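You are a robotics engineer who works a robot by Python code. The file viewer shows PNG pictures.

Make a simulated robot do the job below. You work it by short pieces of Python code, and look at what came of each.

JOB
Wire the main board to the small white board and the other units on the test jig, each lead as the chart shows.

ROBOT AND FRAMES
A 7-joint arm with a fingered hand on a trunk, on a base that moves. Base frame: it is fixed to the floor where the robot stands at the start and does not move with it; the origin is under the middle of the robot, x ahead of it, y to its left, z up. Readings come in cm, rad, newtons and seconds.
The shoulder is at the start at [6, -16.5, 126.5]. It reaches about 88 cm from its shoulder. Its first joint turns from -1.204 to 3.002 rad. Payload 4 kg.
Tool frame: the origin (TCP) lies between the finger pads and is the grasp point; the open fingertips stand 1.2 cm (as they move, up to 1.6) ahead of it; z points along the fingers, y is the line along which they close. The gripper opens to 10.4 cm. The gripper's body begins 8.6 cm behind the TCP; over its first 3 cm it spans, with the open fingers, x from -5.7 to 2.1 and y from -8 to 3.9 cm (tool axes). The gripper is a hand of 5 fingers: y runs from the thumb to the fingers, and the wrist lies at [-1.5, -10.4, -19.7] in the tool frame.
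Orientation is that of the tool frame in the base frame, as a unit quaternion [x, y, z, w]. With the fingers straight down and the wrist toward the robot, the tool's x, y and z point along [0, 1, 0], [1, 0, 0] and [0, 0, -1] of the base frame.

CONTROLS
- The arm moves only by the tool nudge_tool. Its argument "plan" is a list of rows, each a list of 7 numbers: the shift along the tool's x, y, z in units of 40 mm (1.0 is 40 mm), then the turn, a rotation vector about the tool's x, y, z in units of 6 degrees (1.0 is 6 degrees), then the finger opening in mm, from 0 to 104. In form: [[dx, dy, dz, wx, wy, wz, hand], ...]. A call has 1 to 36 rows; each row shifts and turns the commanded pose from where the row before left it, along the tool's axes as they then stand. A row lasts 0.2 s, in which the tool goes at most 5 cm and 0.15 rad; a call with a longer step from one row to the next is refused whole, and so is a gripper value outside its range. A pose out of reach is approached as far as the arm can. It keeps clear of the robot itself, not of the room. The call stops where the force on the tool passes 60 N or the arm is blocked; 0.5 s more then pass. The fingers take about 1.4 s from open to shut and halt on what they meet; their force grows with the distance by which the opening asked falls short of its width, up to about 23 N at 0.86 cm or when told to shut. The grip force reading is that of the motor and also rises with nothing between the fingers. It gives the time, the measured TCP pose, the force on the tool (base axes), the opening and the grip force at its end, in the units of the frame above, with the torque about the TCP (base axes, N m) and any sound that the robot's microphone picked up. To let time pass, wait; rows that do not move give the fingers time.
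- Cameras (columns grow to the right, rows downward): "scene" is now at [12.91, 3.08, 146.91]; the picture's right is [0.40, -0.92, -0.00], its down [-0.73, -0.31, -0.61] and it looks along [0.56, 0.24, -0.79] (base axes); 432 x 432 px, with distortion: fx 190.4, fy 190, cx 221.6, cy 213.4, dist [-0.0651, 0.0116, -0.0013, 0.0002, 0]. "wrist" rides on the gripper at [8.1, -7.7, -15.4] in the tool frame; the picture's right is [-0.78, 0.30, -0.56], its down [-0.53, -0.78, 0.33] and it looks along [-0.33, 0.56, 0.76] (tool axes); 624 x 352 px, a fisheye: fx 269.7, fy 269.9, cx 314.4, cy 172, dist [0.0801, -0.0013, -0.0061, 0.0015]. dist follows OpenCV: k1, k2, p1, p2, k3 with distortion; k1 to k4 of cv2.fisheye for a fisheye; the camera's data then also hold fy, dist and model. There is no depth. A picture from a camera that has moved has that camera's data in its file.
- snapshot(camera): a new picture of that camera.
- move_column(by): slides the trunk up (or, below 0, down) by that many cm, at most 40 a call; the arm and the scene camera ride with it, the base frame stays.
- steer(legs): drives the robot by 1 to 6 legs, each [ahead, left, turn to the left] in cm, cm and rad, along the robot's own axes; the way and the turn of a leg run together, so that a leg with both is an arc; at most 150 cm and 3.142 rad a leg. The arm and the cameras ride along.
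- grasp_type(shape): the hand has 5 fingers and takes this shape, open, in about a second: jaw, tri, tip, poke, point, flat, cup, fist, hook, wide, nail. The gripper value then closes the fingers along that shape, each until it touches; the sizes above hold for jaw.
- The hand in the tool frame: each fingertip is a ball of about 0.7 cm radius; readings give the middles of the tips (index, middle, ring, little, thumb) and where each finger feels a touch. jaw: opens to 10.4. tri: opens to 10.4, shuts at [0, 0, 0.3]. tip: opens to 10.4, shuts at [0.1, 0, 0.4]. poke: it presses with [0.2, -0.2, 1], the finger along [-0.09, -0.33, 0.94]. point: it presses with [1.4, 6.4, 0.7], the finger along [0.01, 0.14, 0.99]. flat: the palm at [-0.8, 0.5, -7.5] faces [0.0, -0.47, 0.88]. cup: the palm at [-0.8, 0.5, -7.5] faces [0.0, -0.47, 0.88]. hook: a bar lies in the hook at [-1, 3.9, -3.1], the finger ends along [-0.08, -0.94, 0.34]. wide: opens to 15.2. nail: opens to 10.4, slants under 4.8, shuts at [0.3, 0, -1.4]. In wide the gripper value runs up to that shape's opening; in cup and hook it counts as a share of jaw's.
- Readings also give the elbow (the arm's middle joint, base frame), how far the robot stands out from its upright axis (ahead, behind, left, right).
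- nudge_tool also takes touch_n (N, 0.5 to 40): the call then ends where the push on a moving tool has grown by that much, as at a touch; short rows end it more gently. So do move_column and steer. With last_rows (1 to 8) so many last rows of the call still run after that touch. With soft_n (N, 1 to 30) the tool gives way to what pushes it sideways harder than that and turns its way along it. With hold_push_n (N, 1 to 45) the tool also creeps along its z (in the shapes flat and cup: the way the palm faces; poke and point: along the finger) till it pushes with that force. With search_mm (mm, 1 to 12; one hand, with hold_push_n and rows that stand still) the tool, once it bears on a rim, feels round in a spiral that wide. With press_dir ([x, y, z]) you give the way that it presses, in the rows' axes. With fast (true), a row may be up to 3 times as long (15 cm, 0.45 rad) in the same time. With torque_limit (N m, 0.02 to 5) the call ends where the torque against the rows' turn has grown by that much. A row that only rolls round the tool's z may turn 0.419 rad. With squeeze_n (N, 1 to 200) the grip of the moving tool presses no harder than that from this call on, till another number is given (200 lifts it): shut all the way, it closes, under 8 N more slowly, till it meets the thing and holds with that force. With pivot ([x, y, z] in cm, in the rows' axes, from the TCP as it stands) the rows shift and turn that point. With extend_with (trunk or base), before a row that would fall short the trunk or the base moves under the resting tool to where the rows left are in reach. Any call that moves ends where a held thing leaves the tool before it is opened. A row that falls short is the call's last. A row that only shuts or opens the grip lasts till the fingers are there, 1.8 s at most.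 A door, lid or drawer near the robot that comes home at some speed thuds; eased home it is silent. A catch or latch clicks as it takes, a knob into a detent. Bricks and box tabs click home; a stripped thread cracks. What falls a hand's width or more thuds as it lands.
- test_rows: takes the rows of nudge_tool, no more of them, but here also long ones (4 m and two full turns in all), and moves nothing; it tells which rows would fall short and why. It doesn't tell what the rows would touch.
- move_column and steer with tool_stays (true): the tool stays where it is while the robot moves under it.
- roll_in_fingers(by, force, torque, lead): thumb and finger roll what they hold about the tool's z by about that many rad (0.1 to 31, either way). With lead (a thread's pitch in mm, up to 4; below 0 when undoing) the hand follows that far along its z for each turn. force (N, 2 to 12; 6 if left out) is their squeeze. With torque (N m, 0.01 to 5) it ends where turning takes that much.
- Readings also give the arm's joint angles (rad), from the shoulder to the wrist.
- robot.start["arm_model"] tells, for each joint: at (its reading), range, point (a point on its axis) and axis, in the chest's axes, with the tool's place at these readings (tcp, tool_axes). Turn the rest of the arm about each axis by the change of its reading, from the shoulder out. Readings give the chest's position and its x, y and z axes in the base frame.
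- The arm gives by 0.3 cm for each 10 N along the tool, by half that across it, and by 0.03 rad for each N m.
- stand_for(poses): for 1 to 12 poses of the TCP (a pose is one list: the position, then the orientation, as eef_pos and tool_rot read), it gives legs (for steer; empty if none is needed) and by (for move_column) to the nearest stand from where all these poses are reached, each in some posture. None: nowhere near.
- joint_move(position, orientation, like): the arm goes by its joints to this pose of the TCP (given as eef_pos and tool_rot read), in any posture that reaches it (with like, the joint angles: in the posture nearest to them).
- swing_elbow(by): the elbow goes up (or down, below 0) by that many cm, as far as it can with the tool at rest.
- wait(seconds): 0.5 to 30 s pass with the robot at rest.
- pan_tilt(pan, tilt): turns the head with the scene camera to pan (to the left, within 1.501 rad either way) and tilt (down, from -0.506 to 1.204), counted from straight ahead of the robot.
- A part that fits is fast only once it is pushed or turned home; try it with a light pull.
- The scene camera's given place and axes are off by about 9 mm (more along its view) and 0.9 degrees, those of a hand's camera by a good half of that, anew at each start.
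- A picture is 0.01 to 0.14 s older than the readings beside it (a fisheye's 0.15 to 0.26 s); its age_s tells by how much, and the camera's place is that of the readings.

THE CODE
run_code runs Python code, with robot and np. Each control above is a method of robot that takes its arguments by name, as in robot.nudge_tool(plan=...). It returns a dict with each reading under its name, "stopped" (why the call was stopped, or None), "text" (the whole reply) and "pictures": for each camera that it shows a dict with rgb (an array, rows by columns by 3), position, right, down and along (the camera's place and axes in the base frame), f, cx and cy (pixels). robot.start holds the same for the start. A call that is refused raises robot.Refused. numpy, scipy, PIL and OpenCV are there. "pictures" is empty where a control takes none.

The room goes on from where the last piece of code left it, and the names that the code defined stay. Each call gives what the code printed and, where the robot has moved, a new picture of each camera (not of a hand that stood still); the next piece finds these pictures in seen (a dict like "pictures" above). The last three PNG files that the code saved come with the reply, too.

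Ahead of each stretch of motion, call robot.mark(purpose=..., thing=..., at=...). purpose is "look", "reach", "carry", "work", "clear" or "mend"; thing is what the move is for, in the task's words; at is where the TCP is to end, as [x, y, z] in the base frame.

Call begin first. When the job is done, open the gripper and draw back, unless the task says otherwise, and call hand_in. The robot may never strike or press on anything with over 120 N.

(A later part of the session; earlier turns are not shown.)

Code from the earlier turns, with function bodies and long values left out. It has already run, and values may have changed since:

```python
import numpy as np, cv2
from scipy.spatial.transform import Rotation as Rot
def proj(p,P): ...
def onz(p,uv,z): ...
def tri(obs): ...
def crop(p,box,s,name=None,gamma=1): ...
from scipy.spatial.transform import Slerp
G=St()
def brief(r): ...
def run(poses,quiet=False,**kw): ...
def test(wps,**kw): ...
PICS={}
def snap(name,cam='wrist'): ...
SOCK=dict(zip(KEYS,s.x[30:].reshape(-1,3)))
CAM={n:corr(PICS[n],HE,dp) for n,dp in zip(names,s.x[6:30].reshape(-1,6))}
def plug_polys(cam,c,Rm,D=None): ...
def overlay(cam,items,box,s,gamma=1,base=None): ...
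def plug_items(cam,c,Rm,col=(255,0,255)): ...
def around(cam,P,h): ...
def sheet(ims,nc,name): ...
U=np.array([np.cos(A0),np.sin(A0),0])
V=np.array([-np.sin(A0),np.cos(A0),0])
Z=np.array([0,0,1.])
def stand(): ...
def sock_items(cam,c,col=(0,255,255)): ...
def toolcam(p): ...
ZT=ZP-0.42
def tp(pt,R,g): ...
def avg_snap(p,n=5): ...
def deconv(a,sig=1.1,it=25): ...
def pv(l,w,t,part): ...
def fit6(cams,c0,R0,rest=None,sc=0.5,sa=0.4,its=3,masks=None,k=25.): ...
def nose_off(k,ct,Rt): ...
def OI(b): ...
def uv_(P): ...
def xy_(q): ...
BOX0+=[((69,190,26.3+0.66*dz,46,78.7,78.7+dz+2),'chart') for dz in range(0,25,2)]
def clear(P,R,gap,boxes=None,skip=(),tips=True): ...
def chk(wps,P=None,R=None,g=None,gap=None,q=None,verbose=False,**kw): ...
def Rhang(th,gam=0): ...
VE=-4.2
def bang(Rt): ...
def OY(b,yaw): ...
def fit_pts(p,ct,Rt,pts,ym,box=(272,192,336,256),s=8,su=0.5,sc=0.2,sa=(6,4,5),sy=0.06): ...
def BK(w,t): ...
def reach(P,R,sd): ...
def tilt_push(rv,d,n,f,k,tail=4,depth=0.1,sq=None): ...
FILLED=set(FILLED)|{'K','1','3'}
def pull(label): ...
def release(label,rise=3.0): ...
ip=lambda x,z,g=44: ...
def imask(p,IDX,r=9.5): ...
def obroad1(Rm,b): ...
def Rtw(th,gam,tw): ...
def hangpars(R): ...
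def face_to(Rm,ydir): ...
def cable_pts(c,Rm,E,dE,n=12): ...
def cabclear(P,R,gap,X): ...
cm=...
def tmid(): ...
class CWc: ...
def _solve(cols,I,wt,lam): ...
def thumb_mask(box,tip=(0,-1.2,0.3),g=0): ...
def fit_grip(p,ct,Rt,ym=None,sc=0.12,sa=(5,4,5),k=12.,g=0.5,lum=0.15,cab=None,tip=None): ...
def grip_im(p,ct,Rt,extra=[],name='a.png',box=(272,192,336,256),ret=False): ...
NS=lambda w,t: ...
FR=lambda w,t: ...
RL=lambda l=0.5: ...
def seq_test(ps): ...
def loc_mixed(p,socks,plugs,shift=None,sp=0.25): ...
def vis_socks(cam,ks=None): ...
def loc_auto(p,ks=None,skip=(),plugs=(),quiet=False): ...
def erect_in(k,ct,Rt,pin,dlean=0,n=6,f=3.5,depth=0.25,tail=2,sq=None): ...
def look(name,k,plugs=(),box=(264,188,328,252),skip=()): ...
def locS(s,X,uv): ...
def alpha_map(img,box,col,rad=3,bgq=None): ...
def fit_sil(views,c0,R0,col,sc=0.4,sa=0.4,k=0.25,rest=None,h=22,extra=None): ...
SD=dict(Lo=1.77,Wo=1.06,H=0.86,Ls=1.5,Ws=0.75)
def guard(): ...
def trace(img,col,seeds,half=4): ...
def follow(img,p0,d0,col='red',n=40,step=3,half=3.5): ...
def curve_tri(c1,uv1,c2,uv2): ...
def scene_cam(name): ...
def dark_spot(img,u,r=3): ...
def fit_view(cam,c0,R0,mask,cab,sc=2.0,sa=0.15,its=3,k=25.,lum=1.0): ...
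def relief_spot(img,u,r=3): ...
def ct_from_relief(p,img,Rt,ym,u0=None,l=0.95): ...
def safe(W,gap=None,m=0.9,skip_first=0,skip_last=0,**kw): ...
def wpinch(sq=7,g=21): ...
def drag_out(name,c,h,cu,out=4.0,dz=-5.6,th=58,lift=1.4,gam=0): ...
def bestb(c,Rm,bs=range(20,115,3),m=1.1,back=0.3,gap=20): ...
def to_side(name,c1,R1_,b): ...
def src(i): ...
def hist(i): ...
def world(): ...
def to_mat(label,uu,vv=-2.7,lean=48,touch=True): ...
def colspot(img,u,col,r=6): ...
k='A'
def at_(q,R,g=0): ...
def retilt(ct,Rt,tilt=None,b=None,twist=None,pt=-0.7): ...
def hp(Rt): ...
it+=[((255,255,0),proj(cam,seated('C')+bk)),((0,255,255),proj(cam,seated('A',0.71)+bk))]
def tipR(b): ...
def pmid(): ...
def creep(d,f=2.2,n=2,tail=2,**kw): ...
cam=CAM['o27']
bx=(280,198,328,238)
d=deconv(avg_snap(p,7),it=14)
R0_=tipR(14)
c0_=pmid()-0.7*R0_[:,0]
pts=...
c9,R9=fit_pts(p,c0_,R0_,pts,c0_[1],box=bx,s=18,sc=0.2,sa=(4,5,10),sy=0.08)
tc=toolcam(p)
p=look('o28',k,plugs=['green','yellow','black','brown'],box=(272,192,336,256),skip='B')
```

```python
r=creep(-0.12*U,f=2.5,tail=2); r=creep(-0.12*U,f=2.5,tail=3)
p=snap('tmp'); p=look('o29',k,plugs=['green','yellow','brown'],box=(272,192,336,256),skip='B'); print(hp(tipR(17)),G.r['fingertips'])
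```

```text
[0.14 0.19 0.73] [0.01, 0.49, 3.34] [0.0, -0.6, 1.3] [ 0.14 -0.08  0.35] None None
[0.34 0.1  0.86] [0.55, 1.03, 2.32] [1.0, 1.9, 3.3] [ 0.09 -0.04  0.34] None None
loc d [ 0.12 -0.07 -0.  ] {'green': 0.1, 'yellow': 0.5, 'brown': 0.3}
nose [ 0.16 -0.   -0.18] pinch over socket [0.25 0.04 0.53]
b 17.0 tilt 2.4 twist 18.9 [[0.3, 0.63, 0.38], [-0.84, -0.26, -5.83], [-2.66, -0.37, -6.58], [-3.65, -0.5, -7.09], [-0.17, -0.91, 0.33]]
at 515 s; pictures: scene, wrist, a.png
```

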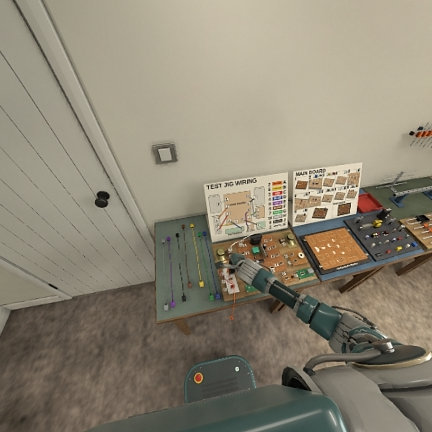

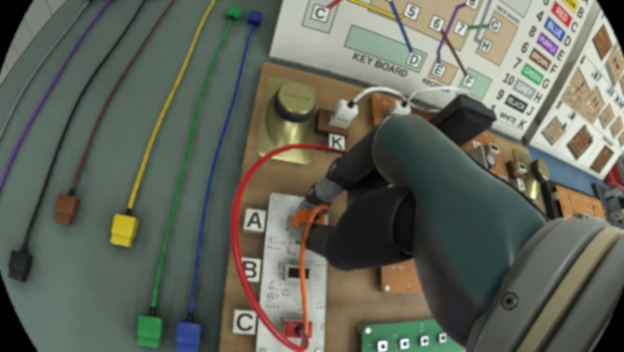

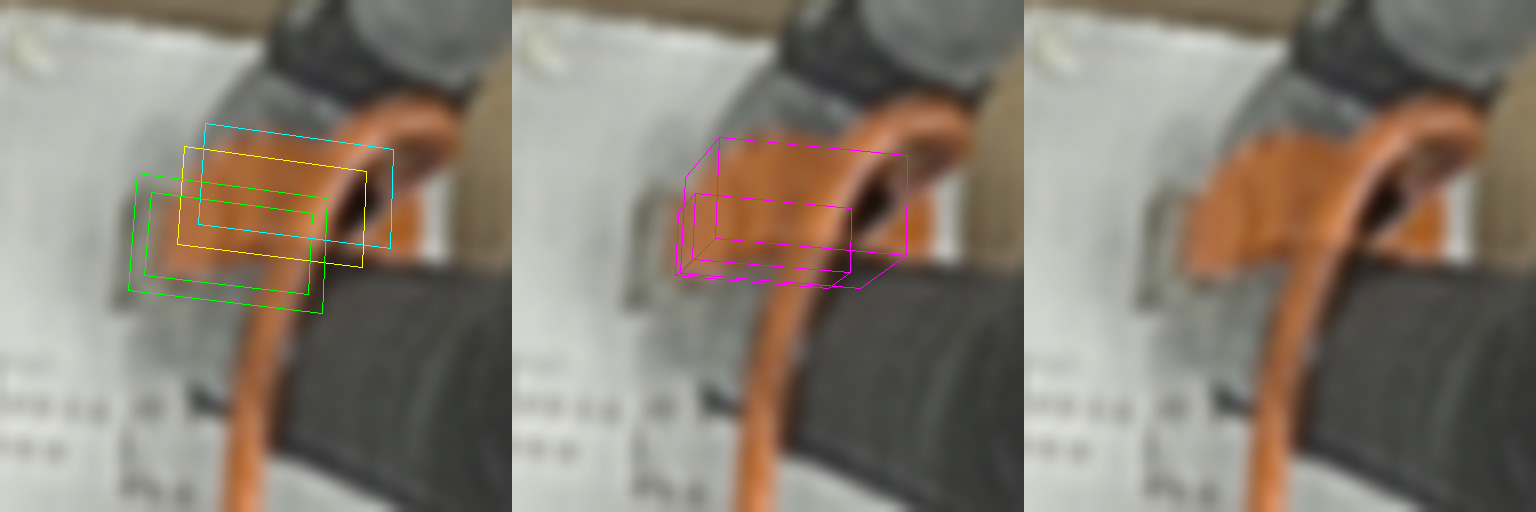

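```python
r=creep(-0.26*U,f=2.5,n=3,tail=3)
p=snap('tmp'); p=look('o30',k,plugs=['green','yellow','brown'],box=(272,192,336,256),skip='B'); print(hp(tipR(17)),G.r['fingertips'])
```

```text
[0.25 0.02 0.87] [3.6, 1.58, 2.29] [2.9, 0.5, 1.8] [ 0.07 -0.02  0.33] None None
loc d [0.22 0.01 0.01] {'green': 0.1, 'yellow': 0.4, 'brown': 0.4}
nose [ 0.06 -0.02 -0.18] pinch over socket [0.18 0.03 0.54]
b 17.0 tilt 2.5 twist 25.2 [[0.3, 0.63, 0.38], [-0.84, -0.26, -5.83], [-2.66, -0.37, -6.58], [-3.65, -0.5, -7.09], [-0.3, -0.75, 0.24]]
at 516 s; pictures: scene, wrist, a.png
```

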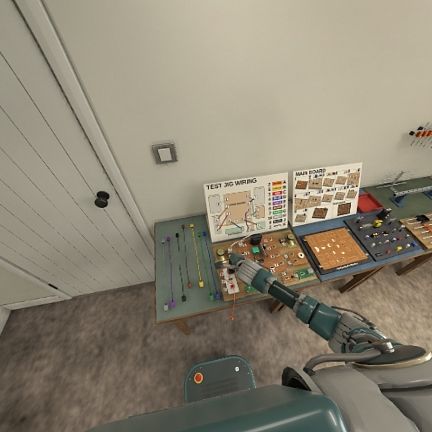

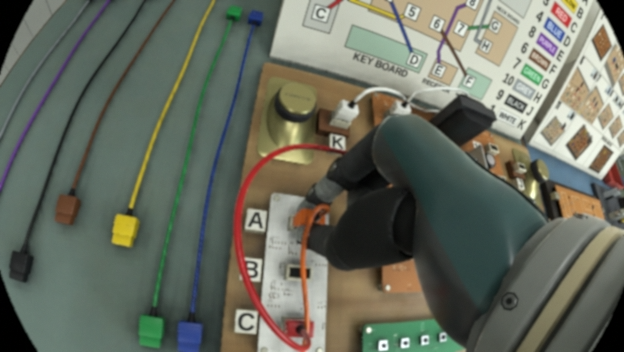

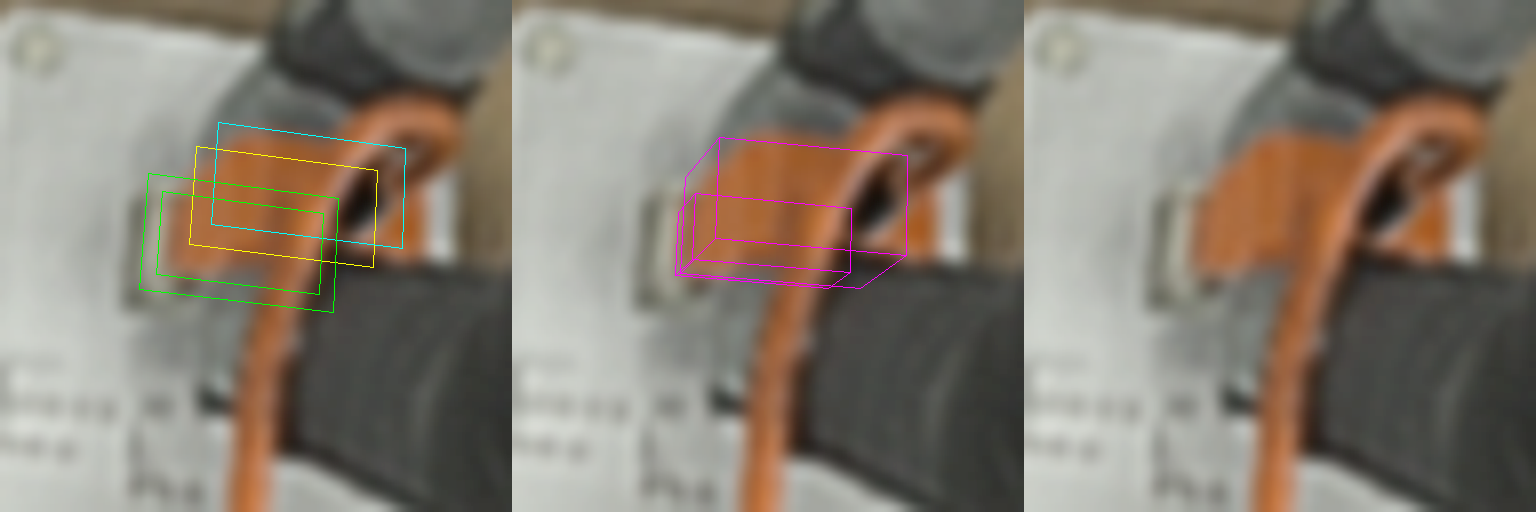

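```python
r=creep(0.1*U+0.04*V,f=12,n=2,tail=8,squeeze_n=13); brief(r); print(r['fingertips'])
p=snap('tmp'); p=look('o31',k,plugs=['green','yellow','brown'],box=(272,192,336,256),skip='B')
```

```text
[0.07 0.22 0.65] [2.23, 0.09, 10.81] [2.6, -0.1, 11.2] [-0.08 -0.13  0.29] None None
t 518.7 | eef_pos [72.76, 12.69, 81.8] | tool_rot [0.13, 0.982, -0.023, -0.136] | wrist_force [2.6, -0.1, 11.2] | wrist_torque [0.01, 0.0, -0.03] | finger_gap 0.0 | grip_force 12.4 | joint angles [0.159, 0.545, -0.749, 1.534, 0.112, -0.799, 1.201] | elbow [93.86, -22.54, 111.38]
   >> None ['mean force: [2.23, 0.09, 10.81]', 'touch: [[0.09, 0.3, 0.39], -, -, -, [-0.25, -0.57, 0.19]]', "joints allow a turn about the tool's z of: [2.793, -0.698]"]
[[0.27, 0.5, 0.44], [-0.84, -0.26, -5.83], [-2.66, -0.37, -6.58], [-3.65, -0.5, -7.09], [-0.43, -0.91, 0.29]]
loc d [ 0.26 -0.08  0.13] {'green': 0.1, 'yellow': 0.3, 'brown': 0.4}
nose [-0.07  0.1  -0.43] pinch over socket [ 0.16 -0.    0.29]
at 519 s; pictures: scene, wrist, a.png
```

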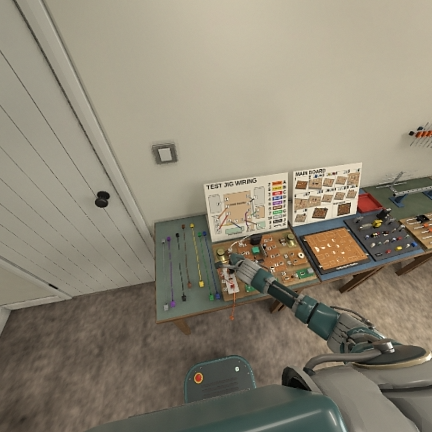

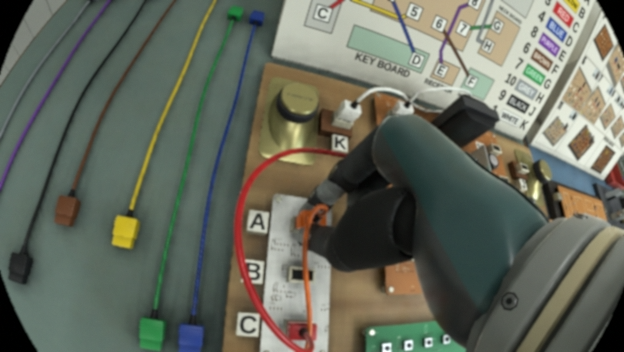

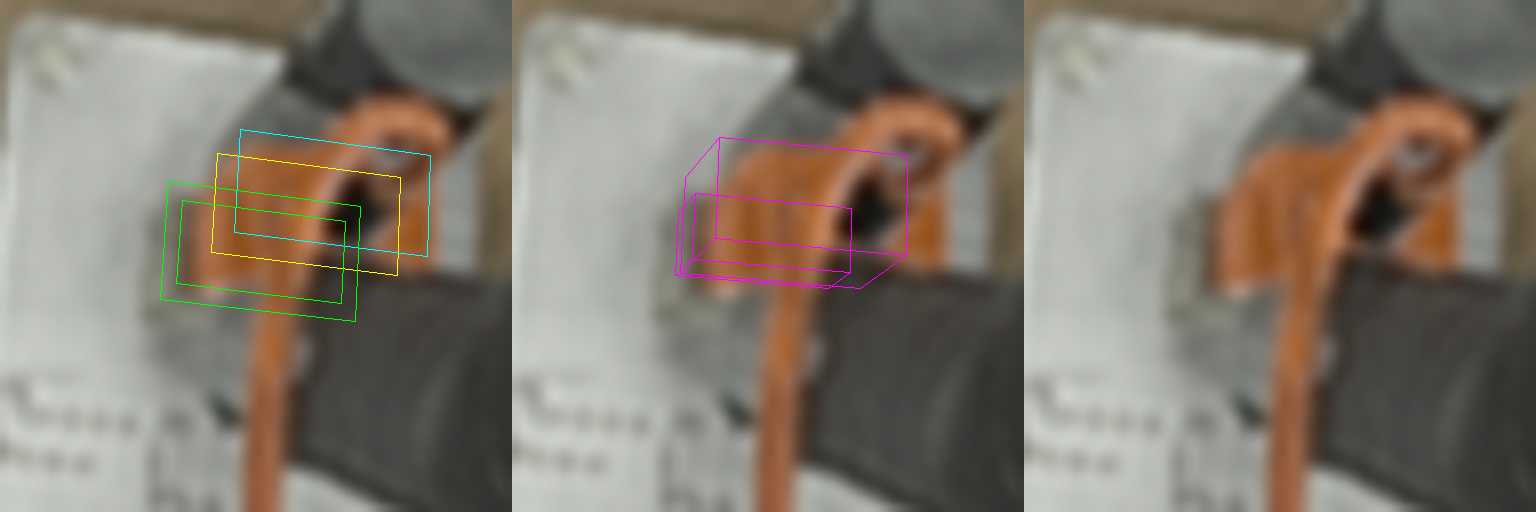

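```python
G.R=Rot.from_quat(G.r['tool_rot'])
r=tilt_push((0,-7,0),0*U,3,13,k,tail=6,depth=0.4,sq=16)
p=snap('tmp'); p=look('o32',k,plugs=['green','yellow','brown'],box=(272,192,336,256),skip='B')
```

```text
t 520.6 | eef_pos [72.73, 12.65, 81.59] | tool_rot [0.134, 0.988, -0.013, -0.076] | wrist_force [1.9, -0.8, 13.1] | wrist_torque [-0.01, -0.01, -0.06] | finger_gap 0.0 | grip_force 16.1 | joint angles [0.166, 0.494, -0.761, 1.536, -0.023, -0.915, 1.211] | elbow [92.5, -22.49, 110.4]
   >> None ['mean force: [1.59, -0.67, 12.2]', 'touch: [[0.28, 0.28, 0.35], -, -, -, [-0.43, -0.56, 0.27]]', "joints allow a turn about the tool's z of: [2.793, -0.873]", 'heard: snap']
[[0.25, 0.36, 0.41], [-0.84, -0.26, -5.83], [-2.66, -0.37, -6.58], [-3.65, -0.5, -7.09], [-0.43, -0.79, 0.24]]
loc d [ 0.19  0.04 -0.03] {'green': 0.1, 'yellow': 0.5, 'brown': 0.4}
nose [-0.01  0.12 -0.59] pinch over socket [0.12 0.02 0.15]
at 521 s; pictures: scene, wrist, a.png
```

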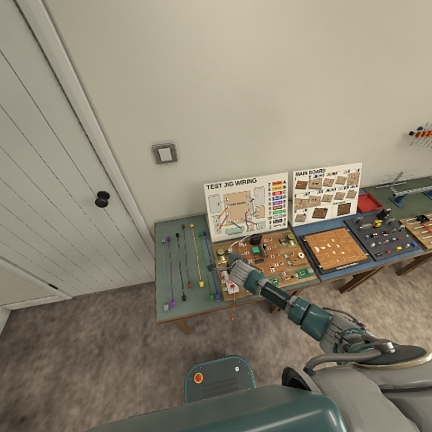

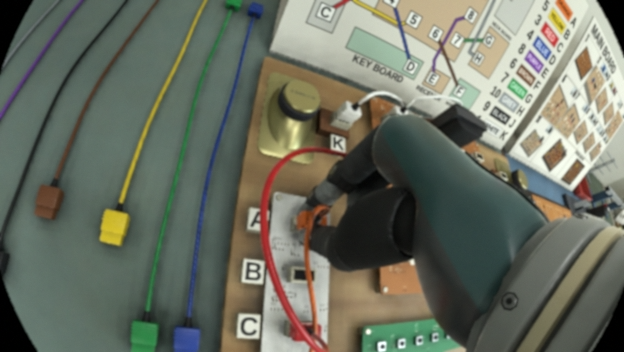

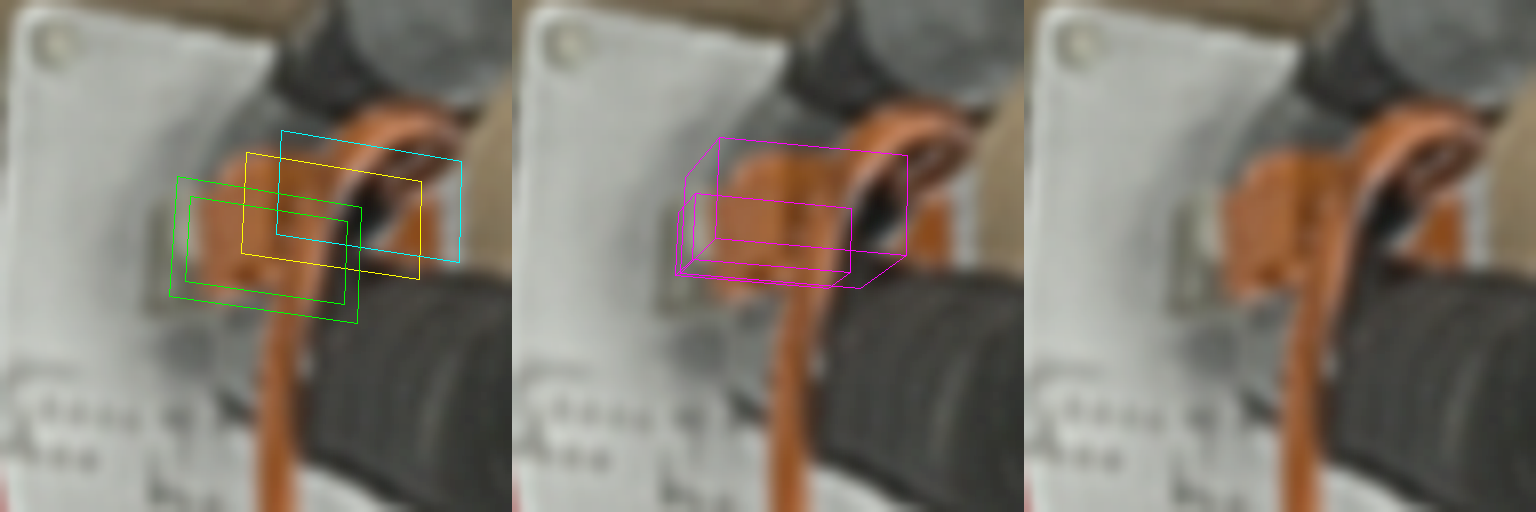

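```python
FILLED.add('A'); G.R=Rot.from_quat(G.r['tool_rot']); G.P=np.array(G.r['eef_pos'])
r=pull('orange lead, plug in socket A')
p=snap('tmp'); p=snap('o33'); s=scene_cam('so33')
u2=colspot(s['rgb'],(233,318),'orange',3); print(u2,[uv_(onz(s,[u2],z_))[0].round(1) for z_ in (64,67,70)])
E=np.array([xy_([u_,VE,ZT]) for u_ in (66,68,70,72,74)])
sheet([overlay(s,[((0,255,255),[q]) for q in proj(s,E)],(213,275,253,330),14,0.8),crop(p,(272,192,336,256),8,gamma=0.7)],2,'a.png')
```

```text
t 522.9 | eef_pos [72.66, 12.48, 81.67] | tool_rot [0.134, 0.988, -0.015, -0.074] | wrist_force [-0.7, 4.7, -6.1] | wrist_torque [0.02, -0.03, -0.04] | finger_gap 0.0 | grip_force 16.1 | joint angles [0.157, 0.497, -0.759, 1.557, -0.024, -0.932, 1.208] | elbow [92.56, -22.54, 110.34]
   >> None ['touch: [[0.21, 0.4, 0.45], -, -, -, [-0.42, -0.48, 0.32]]', "joints allow a turn about the tool's z of: [2.793, -0.873]"]
scene shift [-0.4 -0.4]
[231.42 317.46] [array([71.6, -6.3, 64. ]), array([71.3, -6.9, 67. ]), array([71. , -7.4, 70. ])]
at 523 s; pictures: scene, wrist, a.png
```

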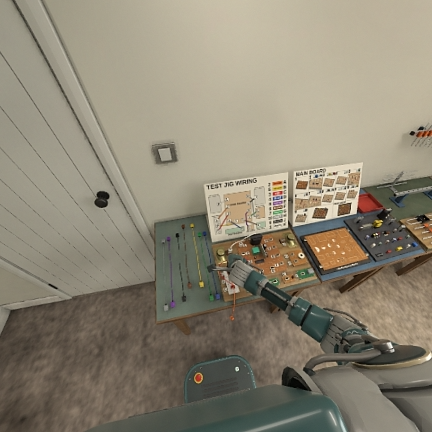

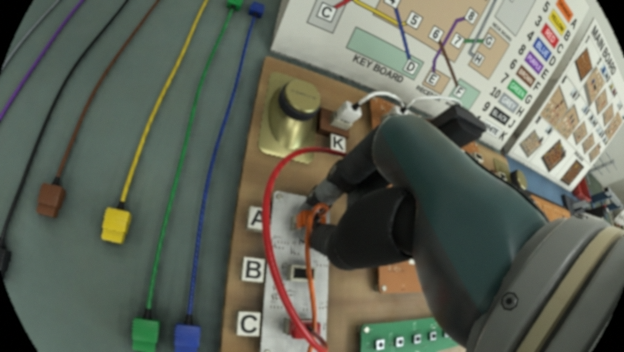

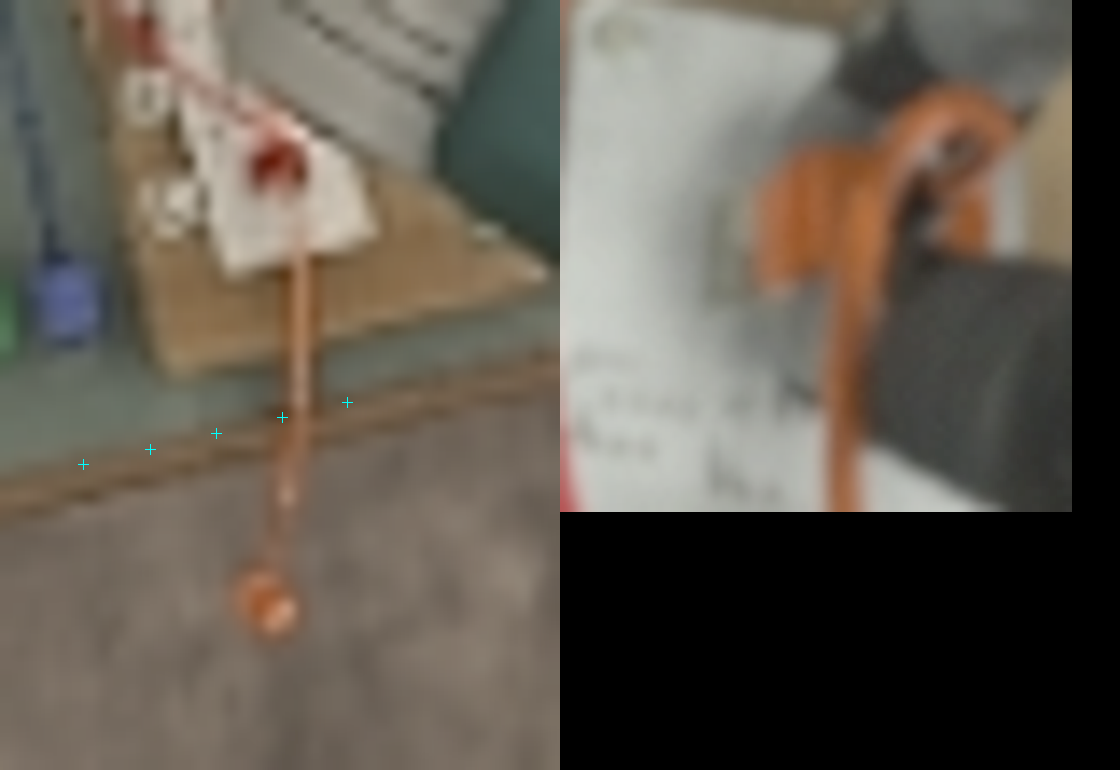

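```python
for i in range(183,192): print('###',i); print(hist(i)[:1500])
for tw in (-60,-30,0,30):
    R0_=Rot.from_rotvec(np.radians(tw)*Z).as_matrix()@Rhang(88)
    c_,R_,e=fit_sil([(s,s['rgb'],None,0.7)],onz(s,[u2],66)[0],R0_,'orange',sc=0.3,sa=0.5,extra=lambda c,R:np.array([R[0,0],R[1,0]+0.03])/0.05); print(tw,uv_(c_),hangpars(R_),e)
```

```text
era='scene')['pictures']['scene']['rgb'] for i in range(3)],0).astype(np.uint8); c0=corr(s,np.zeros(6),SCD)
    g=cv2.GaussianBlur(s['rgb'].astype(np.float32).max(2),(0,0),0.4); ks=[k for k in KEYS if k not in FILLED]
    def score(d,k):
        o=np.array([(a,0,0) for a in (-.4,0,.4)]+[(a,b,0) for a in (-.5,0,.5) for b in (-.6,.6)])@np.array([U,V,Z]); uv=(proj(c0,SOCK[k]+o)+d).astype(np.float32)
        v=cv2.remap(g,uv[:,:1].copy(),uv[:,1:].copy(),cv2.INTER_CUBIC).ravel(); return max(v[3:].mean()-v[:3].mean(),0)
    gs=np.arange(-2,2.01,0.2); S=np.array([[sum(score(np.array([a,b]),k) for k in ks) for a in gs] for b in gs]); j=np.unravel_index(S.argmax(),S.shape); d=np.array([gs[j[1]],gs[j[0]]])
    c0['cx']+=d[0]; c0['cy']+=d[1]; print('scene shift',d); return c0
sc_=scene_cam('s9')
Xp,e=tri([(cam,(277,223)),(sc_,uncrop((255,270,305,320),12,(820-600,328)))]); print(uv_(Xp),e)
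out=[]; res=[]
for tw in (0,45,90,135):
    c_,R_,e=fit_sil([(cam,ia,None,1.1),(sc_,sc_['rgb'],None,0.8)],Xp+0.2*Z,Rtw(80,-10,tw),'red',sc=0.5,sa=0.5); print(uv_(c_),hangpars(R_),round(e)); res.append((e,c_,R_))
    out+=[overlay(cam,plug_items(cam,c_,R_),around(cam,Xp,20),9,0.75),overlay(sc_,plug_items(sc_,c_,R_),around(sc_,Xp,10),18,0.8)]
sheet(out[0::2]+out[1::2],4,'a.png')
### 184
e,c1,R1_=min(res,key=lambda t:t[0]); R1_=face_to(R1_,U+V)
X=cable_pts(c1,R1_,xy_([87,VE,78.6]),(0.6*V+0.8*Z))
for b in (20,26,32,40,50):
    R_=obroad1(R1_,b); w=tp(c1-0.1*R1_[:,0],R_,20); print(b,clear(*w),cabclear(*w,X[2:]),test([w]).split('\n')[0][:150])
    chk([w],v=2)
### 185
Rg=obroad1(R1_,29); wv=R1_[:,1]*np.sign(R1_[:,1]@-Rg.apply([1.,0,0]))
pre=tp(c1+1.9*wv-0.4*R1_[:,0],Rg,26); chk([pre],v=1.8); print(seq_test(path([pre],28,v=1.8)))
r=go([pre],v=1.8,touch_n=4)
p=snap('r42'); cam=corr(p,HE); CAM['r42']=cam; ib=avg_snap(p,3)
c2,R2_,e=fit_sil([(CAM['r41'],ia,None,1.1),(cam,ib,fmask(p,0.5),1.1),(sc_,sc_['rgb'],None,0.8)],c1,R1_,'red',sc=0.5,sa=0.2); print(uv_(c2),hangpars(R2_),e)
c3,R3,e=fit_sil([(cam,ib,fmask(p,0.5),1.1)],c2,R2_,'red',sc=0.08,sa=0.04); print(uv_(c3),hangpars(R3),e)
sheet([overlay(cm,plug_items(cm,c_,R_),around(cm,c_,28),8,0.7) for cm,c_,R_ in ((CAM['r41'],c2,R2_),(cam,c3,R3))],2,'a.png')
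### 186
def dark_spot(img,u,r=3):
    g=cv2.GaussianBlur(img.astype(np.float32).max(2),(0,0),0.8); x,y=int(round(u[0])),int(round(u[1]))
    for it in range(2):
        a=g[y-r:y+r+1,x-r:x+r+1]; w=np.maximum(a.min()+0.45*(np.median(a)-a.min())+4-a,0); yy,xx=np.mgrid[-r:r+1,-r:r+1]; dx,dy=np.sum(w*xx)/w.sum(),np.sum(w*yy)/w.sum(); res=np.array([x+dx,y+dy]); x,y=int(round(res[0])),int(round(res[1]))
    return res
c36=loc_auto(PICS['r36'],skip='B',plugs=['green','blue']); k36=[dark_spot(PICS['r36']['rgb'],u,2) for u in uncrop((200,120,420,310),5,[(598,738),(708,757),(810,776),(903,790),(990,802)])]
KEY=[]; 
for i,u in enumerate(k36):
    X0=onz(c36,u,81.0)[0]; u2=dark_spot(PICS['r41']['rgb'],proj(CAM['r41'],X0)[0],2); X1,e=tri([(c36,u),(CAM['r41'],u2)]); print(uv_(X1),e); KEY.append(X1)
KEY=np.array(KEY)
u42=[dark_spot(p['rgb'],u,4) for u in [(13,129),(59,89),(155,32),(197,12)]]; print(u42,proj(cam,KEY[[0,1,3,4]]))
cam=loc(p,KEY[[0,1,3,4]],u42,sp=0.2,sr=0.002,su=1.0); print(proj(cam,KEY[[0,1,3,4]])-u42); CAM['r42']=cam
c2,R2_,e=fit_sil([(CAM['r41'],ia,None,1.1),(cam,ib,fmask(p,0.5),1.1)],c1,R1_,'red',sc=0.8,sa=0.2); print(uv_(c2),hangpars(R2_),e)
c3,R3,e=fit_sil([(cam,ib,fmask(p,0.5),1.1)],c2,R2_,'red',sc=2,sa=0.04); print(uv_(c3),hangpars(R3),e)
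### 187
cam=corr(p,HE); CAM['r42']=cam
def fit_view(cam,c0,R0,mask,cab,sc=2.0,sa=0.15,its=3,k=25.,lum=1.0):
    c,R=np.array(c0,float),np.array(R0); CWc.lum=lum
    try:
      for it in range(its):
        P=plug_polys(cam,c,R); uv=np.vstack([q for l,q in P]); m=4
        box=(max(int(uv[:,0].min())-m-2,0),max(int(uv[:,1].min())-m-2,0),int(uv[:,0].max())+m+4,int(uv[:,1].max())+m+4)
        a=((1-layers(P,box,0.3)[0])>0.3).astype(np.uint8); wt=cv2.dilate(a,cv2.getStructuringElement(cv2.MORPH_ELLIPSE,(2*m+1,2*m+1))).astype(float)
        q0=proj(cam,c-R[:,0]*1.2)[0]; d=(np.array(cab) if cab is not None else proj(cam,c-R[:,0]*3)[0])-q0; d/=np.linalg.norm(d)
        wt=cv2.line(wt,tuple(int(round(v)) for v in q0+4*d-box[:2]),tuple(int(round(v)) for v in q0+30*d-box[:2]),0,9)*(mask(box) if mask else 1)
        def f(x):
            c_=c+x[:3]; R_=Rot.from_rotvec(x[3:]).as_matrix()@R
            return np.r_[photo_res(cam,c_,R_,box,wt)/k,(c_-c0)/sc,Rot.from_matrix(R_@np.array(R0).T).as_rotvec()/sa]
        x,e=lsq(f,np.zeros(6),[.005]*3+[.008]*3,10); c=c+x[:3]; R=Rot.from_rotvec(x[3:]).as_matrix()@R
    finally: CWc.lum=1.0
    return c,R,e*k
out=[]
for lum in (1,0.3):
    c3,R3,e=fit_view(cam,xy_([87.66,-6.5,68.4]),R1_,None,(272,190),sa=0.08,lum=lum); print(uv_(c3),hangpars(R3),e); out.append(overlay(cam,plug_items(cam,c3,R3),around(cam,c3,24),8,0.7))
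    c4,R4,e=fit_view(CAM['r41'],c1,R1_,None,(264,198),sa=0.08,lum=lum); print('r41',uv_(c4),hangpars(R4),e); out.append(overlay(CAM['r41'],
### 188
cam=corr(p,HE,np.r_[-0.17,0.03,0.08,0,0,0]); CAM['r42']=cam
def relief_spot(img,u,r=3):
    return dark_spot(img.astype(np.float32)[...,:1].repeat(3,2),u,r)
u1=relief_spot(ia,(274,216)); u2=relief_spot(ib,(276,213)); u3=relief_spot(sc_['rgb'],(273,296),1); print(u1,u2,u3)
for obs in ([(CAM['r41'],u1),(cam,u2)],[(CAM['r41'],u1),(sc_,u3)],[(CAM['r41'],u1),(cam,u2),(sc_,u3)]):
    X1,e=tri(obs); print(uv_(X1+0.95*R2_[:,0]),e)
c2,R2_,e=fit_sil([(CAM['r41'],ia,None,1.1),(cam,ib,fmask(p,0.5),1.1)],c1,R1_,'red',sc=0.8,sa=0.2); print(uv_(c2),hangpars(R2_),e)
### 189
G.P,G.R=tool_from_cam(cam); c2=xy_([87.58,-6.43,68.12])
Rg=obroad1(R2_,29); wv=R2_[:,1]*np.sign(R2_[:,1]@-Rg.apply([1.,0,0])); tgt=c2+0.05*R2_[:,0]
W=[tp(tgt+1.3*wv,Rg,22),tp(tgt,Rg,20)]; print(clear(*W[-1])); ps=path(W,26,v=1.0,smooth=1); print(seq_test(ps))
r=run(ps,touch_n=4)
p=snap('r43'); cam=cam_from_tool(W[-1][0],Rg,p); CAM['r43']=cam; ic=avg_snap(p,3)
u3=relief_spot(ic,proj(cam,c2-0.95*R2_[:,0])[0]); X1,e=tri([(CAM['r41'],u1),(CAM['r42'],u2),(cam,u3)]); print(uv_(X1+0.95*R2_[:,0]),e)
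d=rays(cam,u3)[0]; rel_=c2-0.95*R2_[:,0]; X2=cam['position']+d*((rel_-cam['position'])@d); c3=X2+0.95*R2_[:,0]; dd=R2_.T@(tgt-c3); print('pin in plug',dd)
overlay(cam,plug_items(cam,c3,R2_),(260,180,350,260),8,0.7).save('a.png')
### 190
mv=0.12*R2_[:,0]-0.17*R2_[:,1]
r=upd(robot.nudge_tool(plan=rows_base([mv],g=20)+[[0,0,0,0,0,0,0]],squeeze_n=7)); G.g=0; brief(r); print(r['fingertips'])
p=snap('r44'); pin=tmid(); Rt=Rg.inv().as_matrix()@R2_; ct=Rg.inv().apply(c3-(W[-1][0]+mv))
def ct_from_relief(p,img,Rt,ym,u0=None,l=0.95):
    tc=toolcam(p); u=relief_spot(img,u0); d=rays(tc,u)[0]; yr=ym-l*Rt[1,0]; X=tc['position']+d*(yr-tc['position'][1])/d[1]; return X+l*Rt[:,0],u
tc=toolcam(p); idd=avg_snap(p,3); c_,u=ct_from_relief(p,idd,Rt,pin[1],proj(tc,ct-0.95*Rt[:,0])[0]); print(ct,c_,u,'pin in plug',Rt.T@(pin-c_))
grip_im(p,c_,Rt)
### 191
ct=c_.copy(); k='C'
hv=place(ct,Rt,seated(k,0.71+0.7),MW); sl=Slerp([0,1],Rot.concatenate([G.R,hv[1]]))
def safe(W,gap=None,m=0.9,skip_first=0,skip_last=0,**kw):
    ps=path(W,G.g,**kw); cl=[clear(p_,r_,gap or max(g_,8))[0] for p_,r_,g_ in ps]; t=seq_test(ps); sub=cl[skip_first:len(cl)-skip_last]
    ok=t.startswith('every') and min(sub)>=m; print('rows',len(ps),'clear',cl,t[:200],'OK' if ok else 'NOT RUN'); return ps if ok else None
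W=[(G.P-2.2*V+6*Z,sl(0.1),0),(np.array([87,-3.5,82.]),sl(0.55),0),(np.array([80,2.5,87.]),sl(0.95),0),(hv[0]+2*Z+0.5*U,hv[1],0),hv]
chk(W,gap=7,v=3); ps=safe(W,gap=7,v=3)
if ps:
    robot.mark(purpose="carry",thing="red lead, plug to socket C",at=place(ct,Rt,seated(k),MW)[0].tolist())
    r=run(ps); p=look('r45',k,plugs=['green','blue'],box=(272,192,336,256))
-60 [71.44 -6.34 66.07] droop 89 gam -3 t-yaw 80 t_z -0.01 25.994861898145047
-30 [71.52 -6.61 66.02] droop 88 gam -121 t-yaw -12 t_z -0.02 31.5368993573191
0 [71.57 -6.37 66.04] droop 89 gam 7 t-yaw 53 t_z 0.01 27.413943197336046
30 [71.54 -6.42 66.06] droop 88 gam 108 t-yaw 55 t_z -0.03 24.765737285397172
at 523 s; pictures: none, as the robot has not moved
```

```python
G.P,G.R=np.array(G.r['eef_pos']),Rot.from_quat(G.r['tool_rot'])
R1=OY(35,-20); sl=Slerp([0,1],Rot.concatenate([G.R,R1]))
W=[(G.P+1.3*Z+1.2*U,sl(0.1),16),(xy_([78,5.5,85.5]),sl(0.45),20),(xy_([80,-5,85.5]),sl(0.8),24),(xy_([80,-11.5,80]),R1,26),(xy_([78.5,-11,73]),R1,26)]
G.g=15; ps=safe(W,m=1.2,skip_first=3); chk(W); G.g=0
if ps:
    r=run(release('orange lead, plug in socket A'),quiet=True)
    robot.mark(purpose="reach",thing="orange lead, free plug",at=xy_([71.4,-6.6,66.5]).tolist())
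    r=run(ps); p=snap('tmp'); p=snap('o34')
```

```text
rows 12 clear [-0.04, 0.86, 2.3, 3.24, 3.18, 3.1, 3.74, 3.8, 3.73, 3.39, 3.01, 2.95] every row is in reach OK
rows 12 clear [-0.04, 0.86, 2.3, 3.24, 3.18, 3.1, 3.74, 3.8, 3.73, 3.39, 3.01, 2.95] min (-0.04, 'SA', [0.0, -1.6, 0.4]) arm (13.9, 'SC') ik 0.0 margin 0.55 q [-0.49  0.47 -0.32  1.37 -0.21  0.1   1.37]
t 529.0 | eef_pos [78.87, -7.43, 73.25] | tool_rot [0.142, 0.944, 0.046, -0.296] | wrist_force [-0.2, 0.2, 0.0] | wrist_torque [-0.03, 0.01, 0.03] | finger_gap 2.88 | grip_force 0.0 | joint angles [-0.496, 0.475, -0.314, 1.388, -0.239, 0.091, 1.389] | elbow [92.79, -41.68, 112.82]
   >> None ["joints allow a turn about the tool's z of: [4.014, -4.887]"]
   err [-0.06 -0.13  0.25] [ 0.11 -0.2   0.15]
at 529 s; pictures: scene, wrist
```

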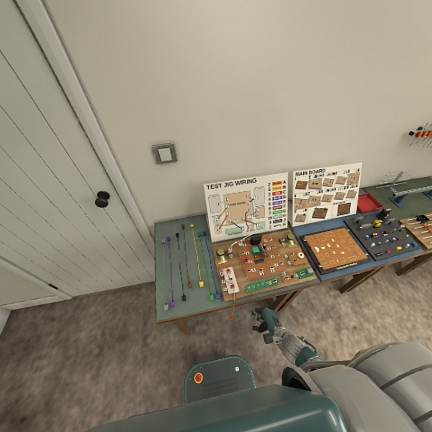

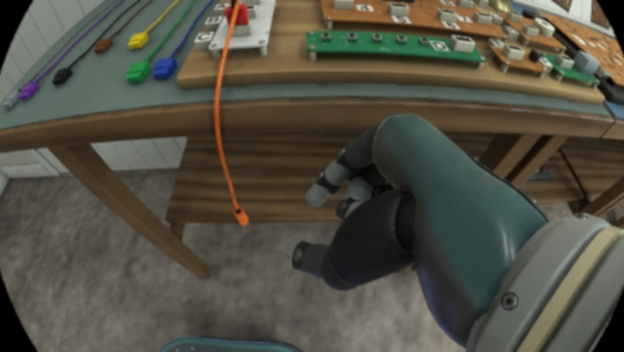

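```python
def hang_fit(name,col,u0,us,plugs,skip='',tws=(0,45,90,135),th=85):
    p=PICS[name]; cam=loc_auto(p,plugs=plugs,skip=skip); cam['rgb']=avg_snap(p,3).astype(np.uint8); CAM[name]=cam; s=scene_cam('s'+name); CAM['s'+name]=s
    u1=colspot(cam['rgb'],u0,col,7); u2=colspot(s['rgb'],us,col,3); X,e=tri([(cam,u1),(s,u2)]); print('tri',uv_(X),e)
    res=[]; ims=[]
    for tw in tws:
        c_,R_,e=fit6([cam],X,Rot.from_rotvec(np.radians(tw)*Z).as_matrix()@Rhang(th),sc=0.15,sa=0.35); res.append((e,c_,R_)); print(tw,uv_(c_),hangpars(R_),round(e,2))
        ims.append(overlay(cam,plug_items(cam,c_,R_),around(cam,X,16),10,0.8))
    sheet(ims+[crop(deconv(cam['rgb'].astype(float),it=10),around(cam,X,16),10,gamma=0.8),crop(s,around(s,X,8),20,gamma=0.8)],3,'a.png')
    return res
res=hang_fit('o34','orange',(242,217),(231.5,317.5),['green','blue','yellow'])
```

```text
loc d [ 0.03 -0.13  0.03] {'D': 0.2, 'E': 0.2, 'green': 0.2, 'blue': 0.1, 'yellow': 0.2}
scene shift [-0.4 -0.4]
tri [71.32 -6.31 64.2 ] [array([ 1. , -1.2]), array([-0.2,  0.4])]
0 [71.37 -6.06 63.68] droop 76 gam 22 t-yaw -22 t_z 0.25 10.38
45 [70.91 -6.44 63.99] droop 76 gam -97 t-yaw 81 t_z 0.23 9.28
90 [71.15 -6.3  64.31] droop 83 gam 110 t-yaw -56 t_z -0.08 3.46
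135 [71.16 -6.28 64.29] droop 83 gam 114 t-yaw -59 t_z -0.08 3.68
at 529 s; pictures: a.png
```

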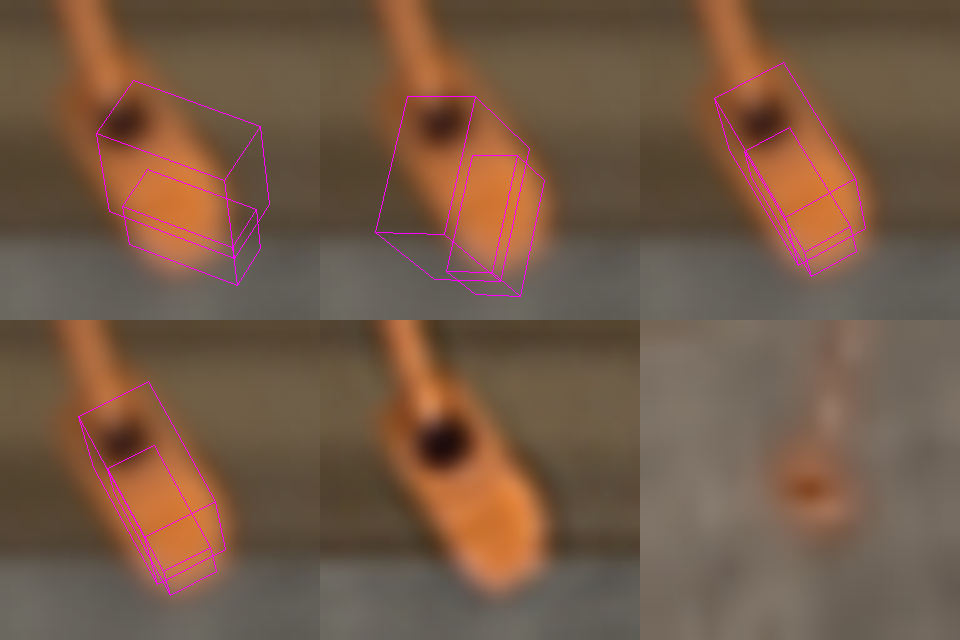

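```python
e,c1,R1_=min(res,key=lambda t:t[0]); R1_=face_to(R1_,U+V)
def clears(P,R,gap,lim=1.5,tips=False):
    out={}
    for bx_ in world():
        c_=clear(P,R,gap,boxes=[bx_],tips=tips)
        if c_[0]<lim: out[c_[1]]=(c_[0],c_[2])
    return out
for b in (5,12,18,24,30):
    w=tp(SOCK['2']+0.8*Z,OI(b),7); print(b,clears(*w),reach(w[0],w[1],stand()))
for b in (12,18,24,30):
    R_=obroad1(R1_,b); w=tp(c1-0.1*R1_[:,0],R_,20); print(b,clear(*w),test([w]).split('\n')[0][:150]); chk([w],v=2)
print([b_ for b_ in BOX0 if b_[1] in('cube','fly')])
```

```text
5 {'fly': (0.52, [-4.4, 1.8, -5.2]), 'S1': (1.03, [0.2, 2.0, -1.2]), 'S3': (0.79, [0.0, -2.3, -1.6])} 0.0
12 {'fly': (0.19, [-2.8, 2.5, -5.0]), 'S1': (1.03, [0.2, 2.0, -1.2]), 'S3': (0.77, [0.0, -2.3, -1.6])} 0.0
18 {'cube': (1.29, [-2.6, 1.2, -3.6]), 'fly': (-0.28, [-2.8, 2.6, -5.5]), 'S1': (1.02, [0.2, 2.0, -1.2]), 'S3': (0.75, [0.0, -2.3, -1.6])} 0.0
24 {'cube': (0.84, [-2.6, 1.2, -3.6]), 'fly': (-0.4, [-2.8, 2.6, -6.0]), 'S1': (1.01, [0.2, 2.0, -1.2]), 'S3': (0.71, [0.0, -2.3, -1.6])} 0.0
30 {'cube': (0.39, [-2.6, 0.7, -3.7]), 'fly': (-0.53, [-4.6, 2.7, -7.4]), 'sink': (1.2, [-4.5, 2.0, -5.6]), 'S1': (0.99, [0.3, 2.2, -1.6]), 'S3': (0.67, [0.0, -2.3, -1.6])} 0.0
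12 (1.6, 'slab', [0.8, 2.0, -8.0]) every row is in reach
rows 9 clear [2.94, 2.54, 2.16, 1.98, 1.73, 1.42, 1.45, 1.51, 1.6] min (1.42, 'slab', [1.2, 2.9, -7.2]) arm (9.3, 'slab') ik 0.0 margin 0.05 q [-0.22 -0.35  0.34  1.04 -1.39 -0.26  1.86]
18 (2.27, 'slab', [0.8, 2.0, -8.0]) every row is in reach
rows 9 clear [2.95, 2.58, 2.24, 2.15, 2.03, 1.88, 2.06, 2.19, 2.27] min (1.88, 'slab', [1.2, 2.9, -7.2]) arm (10.5, 'slab') ik 0.0 margin 0.07 q [-0.26 -0.24  0.17  1.02 -1.52 -0.26  2.23]
24 (3.01, 'slab', [0.8, 2.0, -8.0]) every row is in reach
rows 9 clear [2.96, 2.62, 2.33, 2.32, 2.33, 2.35, 2.61, 2.91, 3.01] min (2.32, 'slab', [0.8, 3.2, -4.7]) arm (11.7, 'slab') ik 0.0 margin 0.05 q [-0.22 -0.35  0.47  0.97  0.02  0.11  0.51]
30 (3.78, 'slab', [0.8, 2.0, -8.0]) every row is in reach
rows 9 clear [2.97, 2.65, 2.41, 2.49, 2.64, 2.82, 3.19, 3.66, 3.78] min (2.41, 'slab', [0.6, 3.4, -3.4]) arm (12.9, 'slab') ik 0.0 margin 0.09 q [-0.22 -0.31  0.46  0.91 -0.36  0.22  0.98]
[((86.5, 89.5, 14.8, 17.5, 79, 83), 'cube'), ((87, 91.7, 19.7, 23.5, 79, 86.5), 'fly')]
at 529 s; pictures: scene, wrist
```

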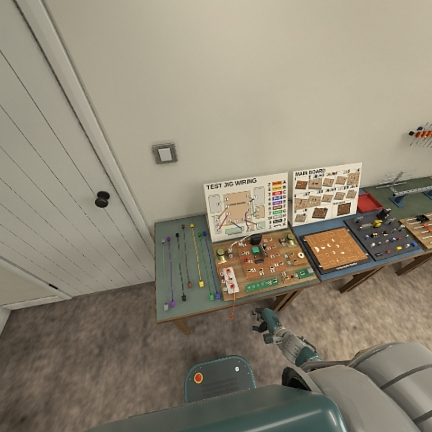

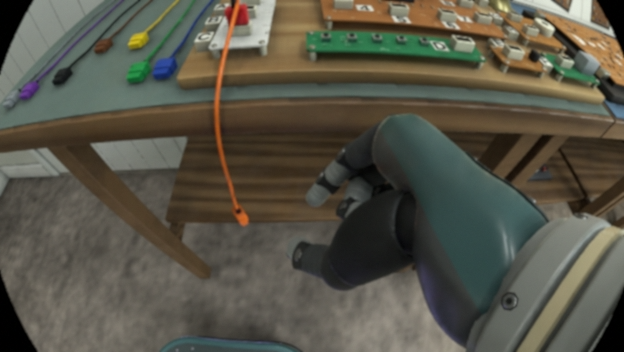

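```python
def box_items(cam,b,col):
    out=[]
    for z_ in (b[5],):
        X=np.array([xy_([b[i],b[j],z_]) for i,j in ((0,2),(1,2),(1,3),(0,3))]); out.append((col,proj(cam,X)))
    for i,j in ((0,2),(1,2),(0,3)): out.append((col,proj(cam,np.array([xy_([b[i],b[j],80.3]),xy_([b[i],b[j],b[5]])]))))
    return out
BX={n:b for b,n in BOX0}
ims=[]
for n in ['o20','o26','o14']:
    cm=CAM[n]; it=box_items(cm,BX['fly'],(255,0,255))+box_items(cm,BX['cube'],(255,255,0))
    ims.append(overlay(cm,it,around(cm,xy_([88.5,19.5,83.5]),62 if n!='o14' else 31),5 if n!='o14' else 10,0.5))
cm=CAM['so34']; it=box_items(cm,BX['fly'],(255,0,255))+box_items(cm,BX['cube'],(255,255,0)); ims.append(overlay(cm,it,around(cm,xy_([88.5,19.5,83.5]),17),18,0.6))
sheet(ims,2,'a.png')
```

```text
Traceback (most recent call last):
  File "code270", line 10, in <module>
    cm=CAM[n]; it=box_items(cm,BX['fly'],(255,0,255))+box_items(cm,BX['cube'],(255,255,0))
       ~~~^^^
KeyError: 'o14'
at 529 s; pictures: none, as the robot has not moved
```

```python
CAM['o14']=loc_auto(PICS['o14'],plugs=['green','blue','yellow'])
ims=[]
for n in ['o20','o26','o14']:
    cm=CAM[n]; it=box_items(cm,BX['fly'],(255,0,255))+box_items(cm,BX['cube'],(255,255,0))
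    ims.append(overlay(cm,it,around(cm,xy_([88.5,19.5,83.5]),62 if n!='o14' else 31),5 if n!='o14' else 10,0.5)); print(n,around(cm,xy_([88.5,19.5,83.5]),62 if n!='o14' else 31))
cm=CAM['so34']; it=box_items(cm,BX['fly'],(255,0,255))+box_items(cm,BX['cube'],(255,255,0)); ims.append(overlay(cm,it,around(cm,xy_([88.5,19.5,83.5]),17),18,0.6)); print(around(cm,xy_([88.5,19.5,83.5]),17))
sheet(ims,2,'a.png')
```

```text
loc d [-0.01 -0.12 -0.  ] {'green': 0.2, 'blue': 0.2, 'yellow': 0.3}
o20 (np.int64(403), np.int64(15), np.int64(527), np.int64(139))
o26 (np.int64(420), np.int64(48), np.int64(544), np.int64(172))
o14 (np.int64(397), np.int64(70), np.int64(459), np.int64(132))
(np.int64(237), np.int64(225), np.int64(271), np.int64(259))
at 529 s; pictures: a.png
```

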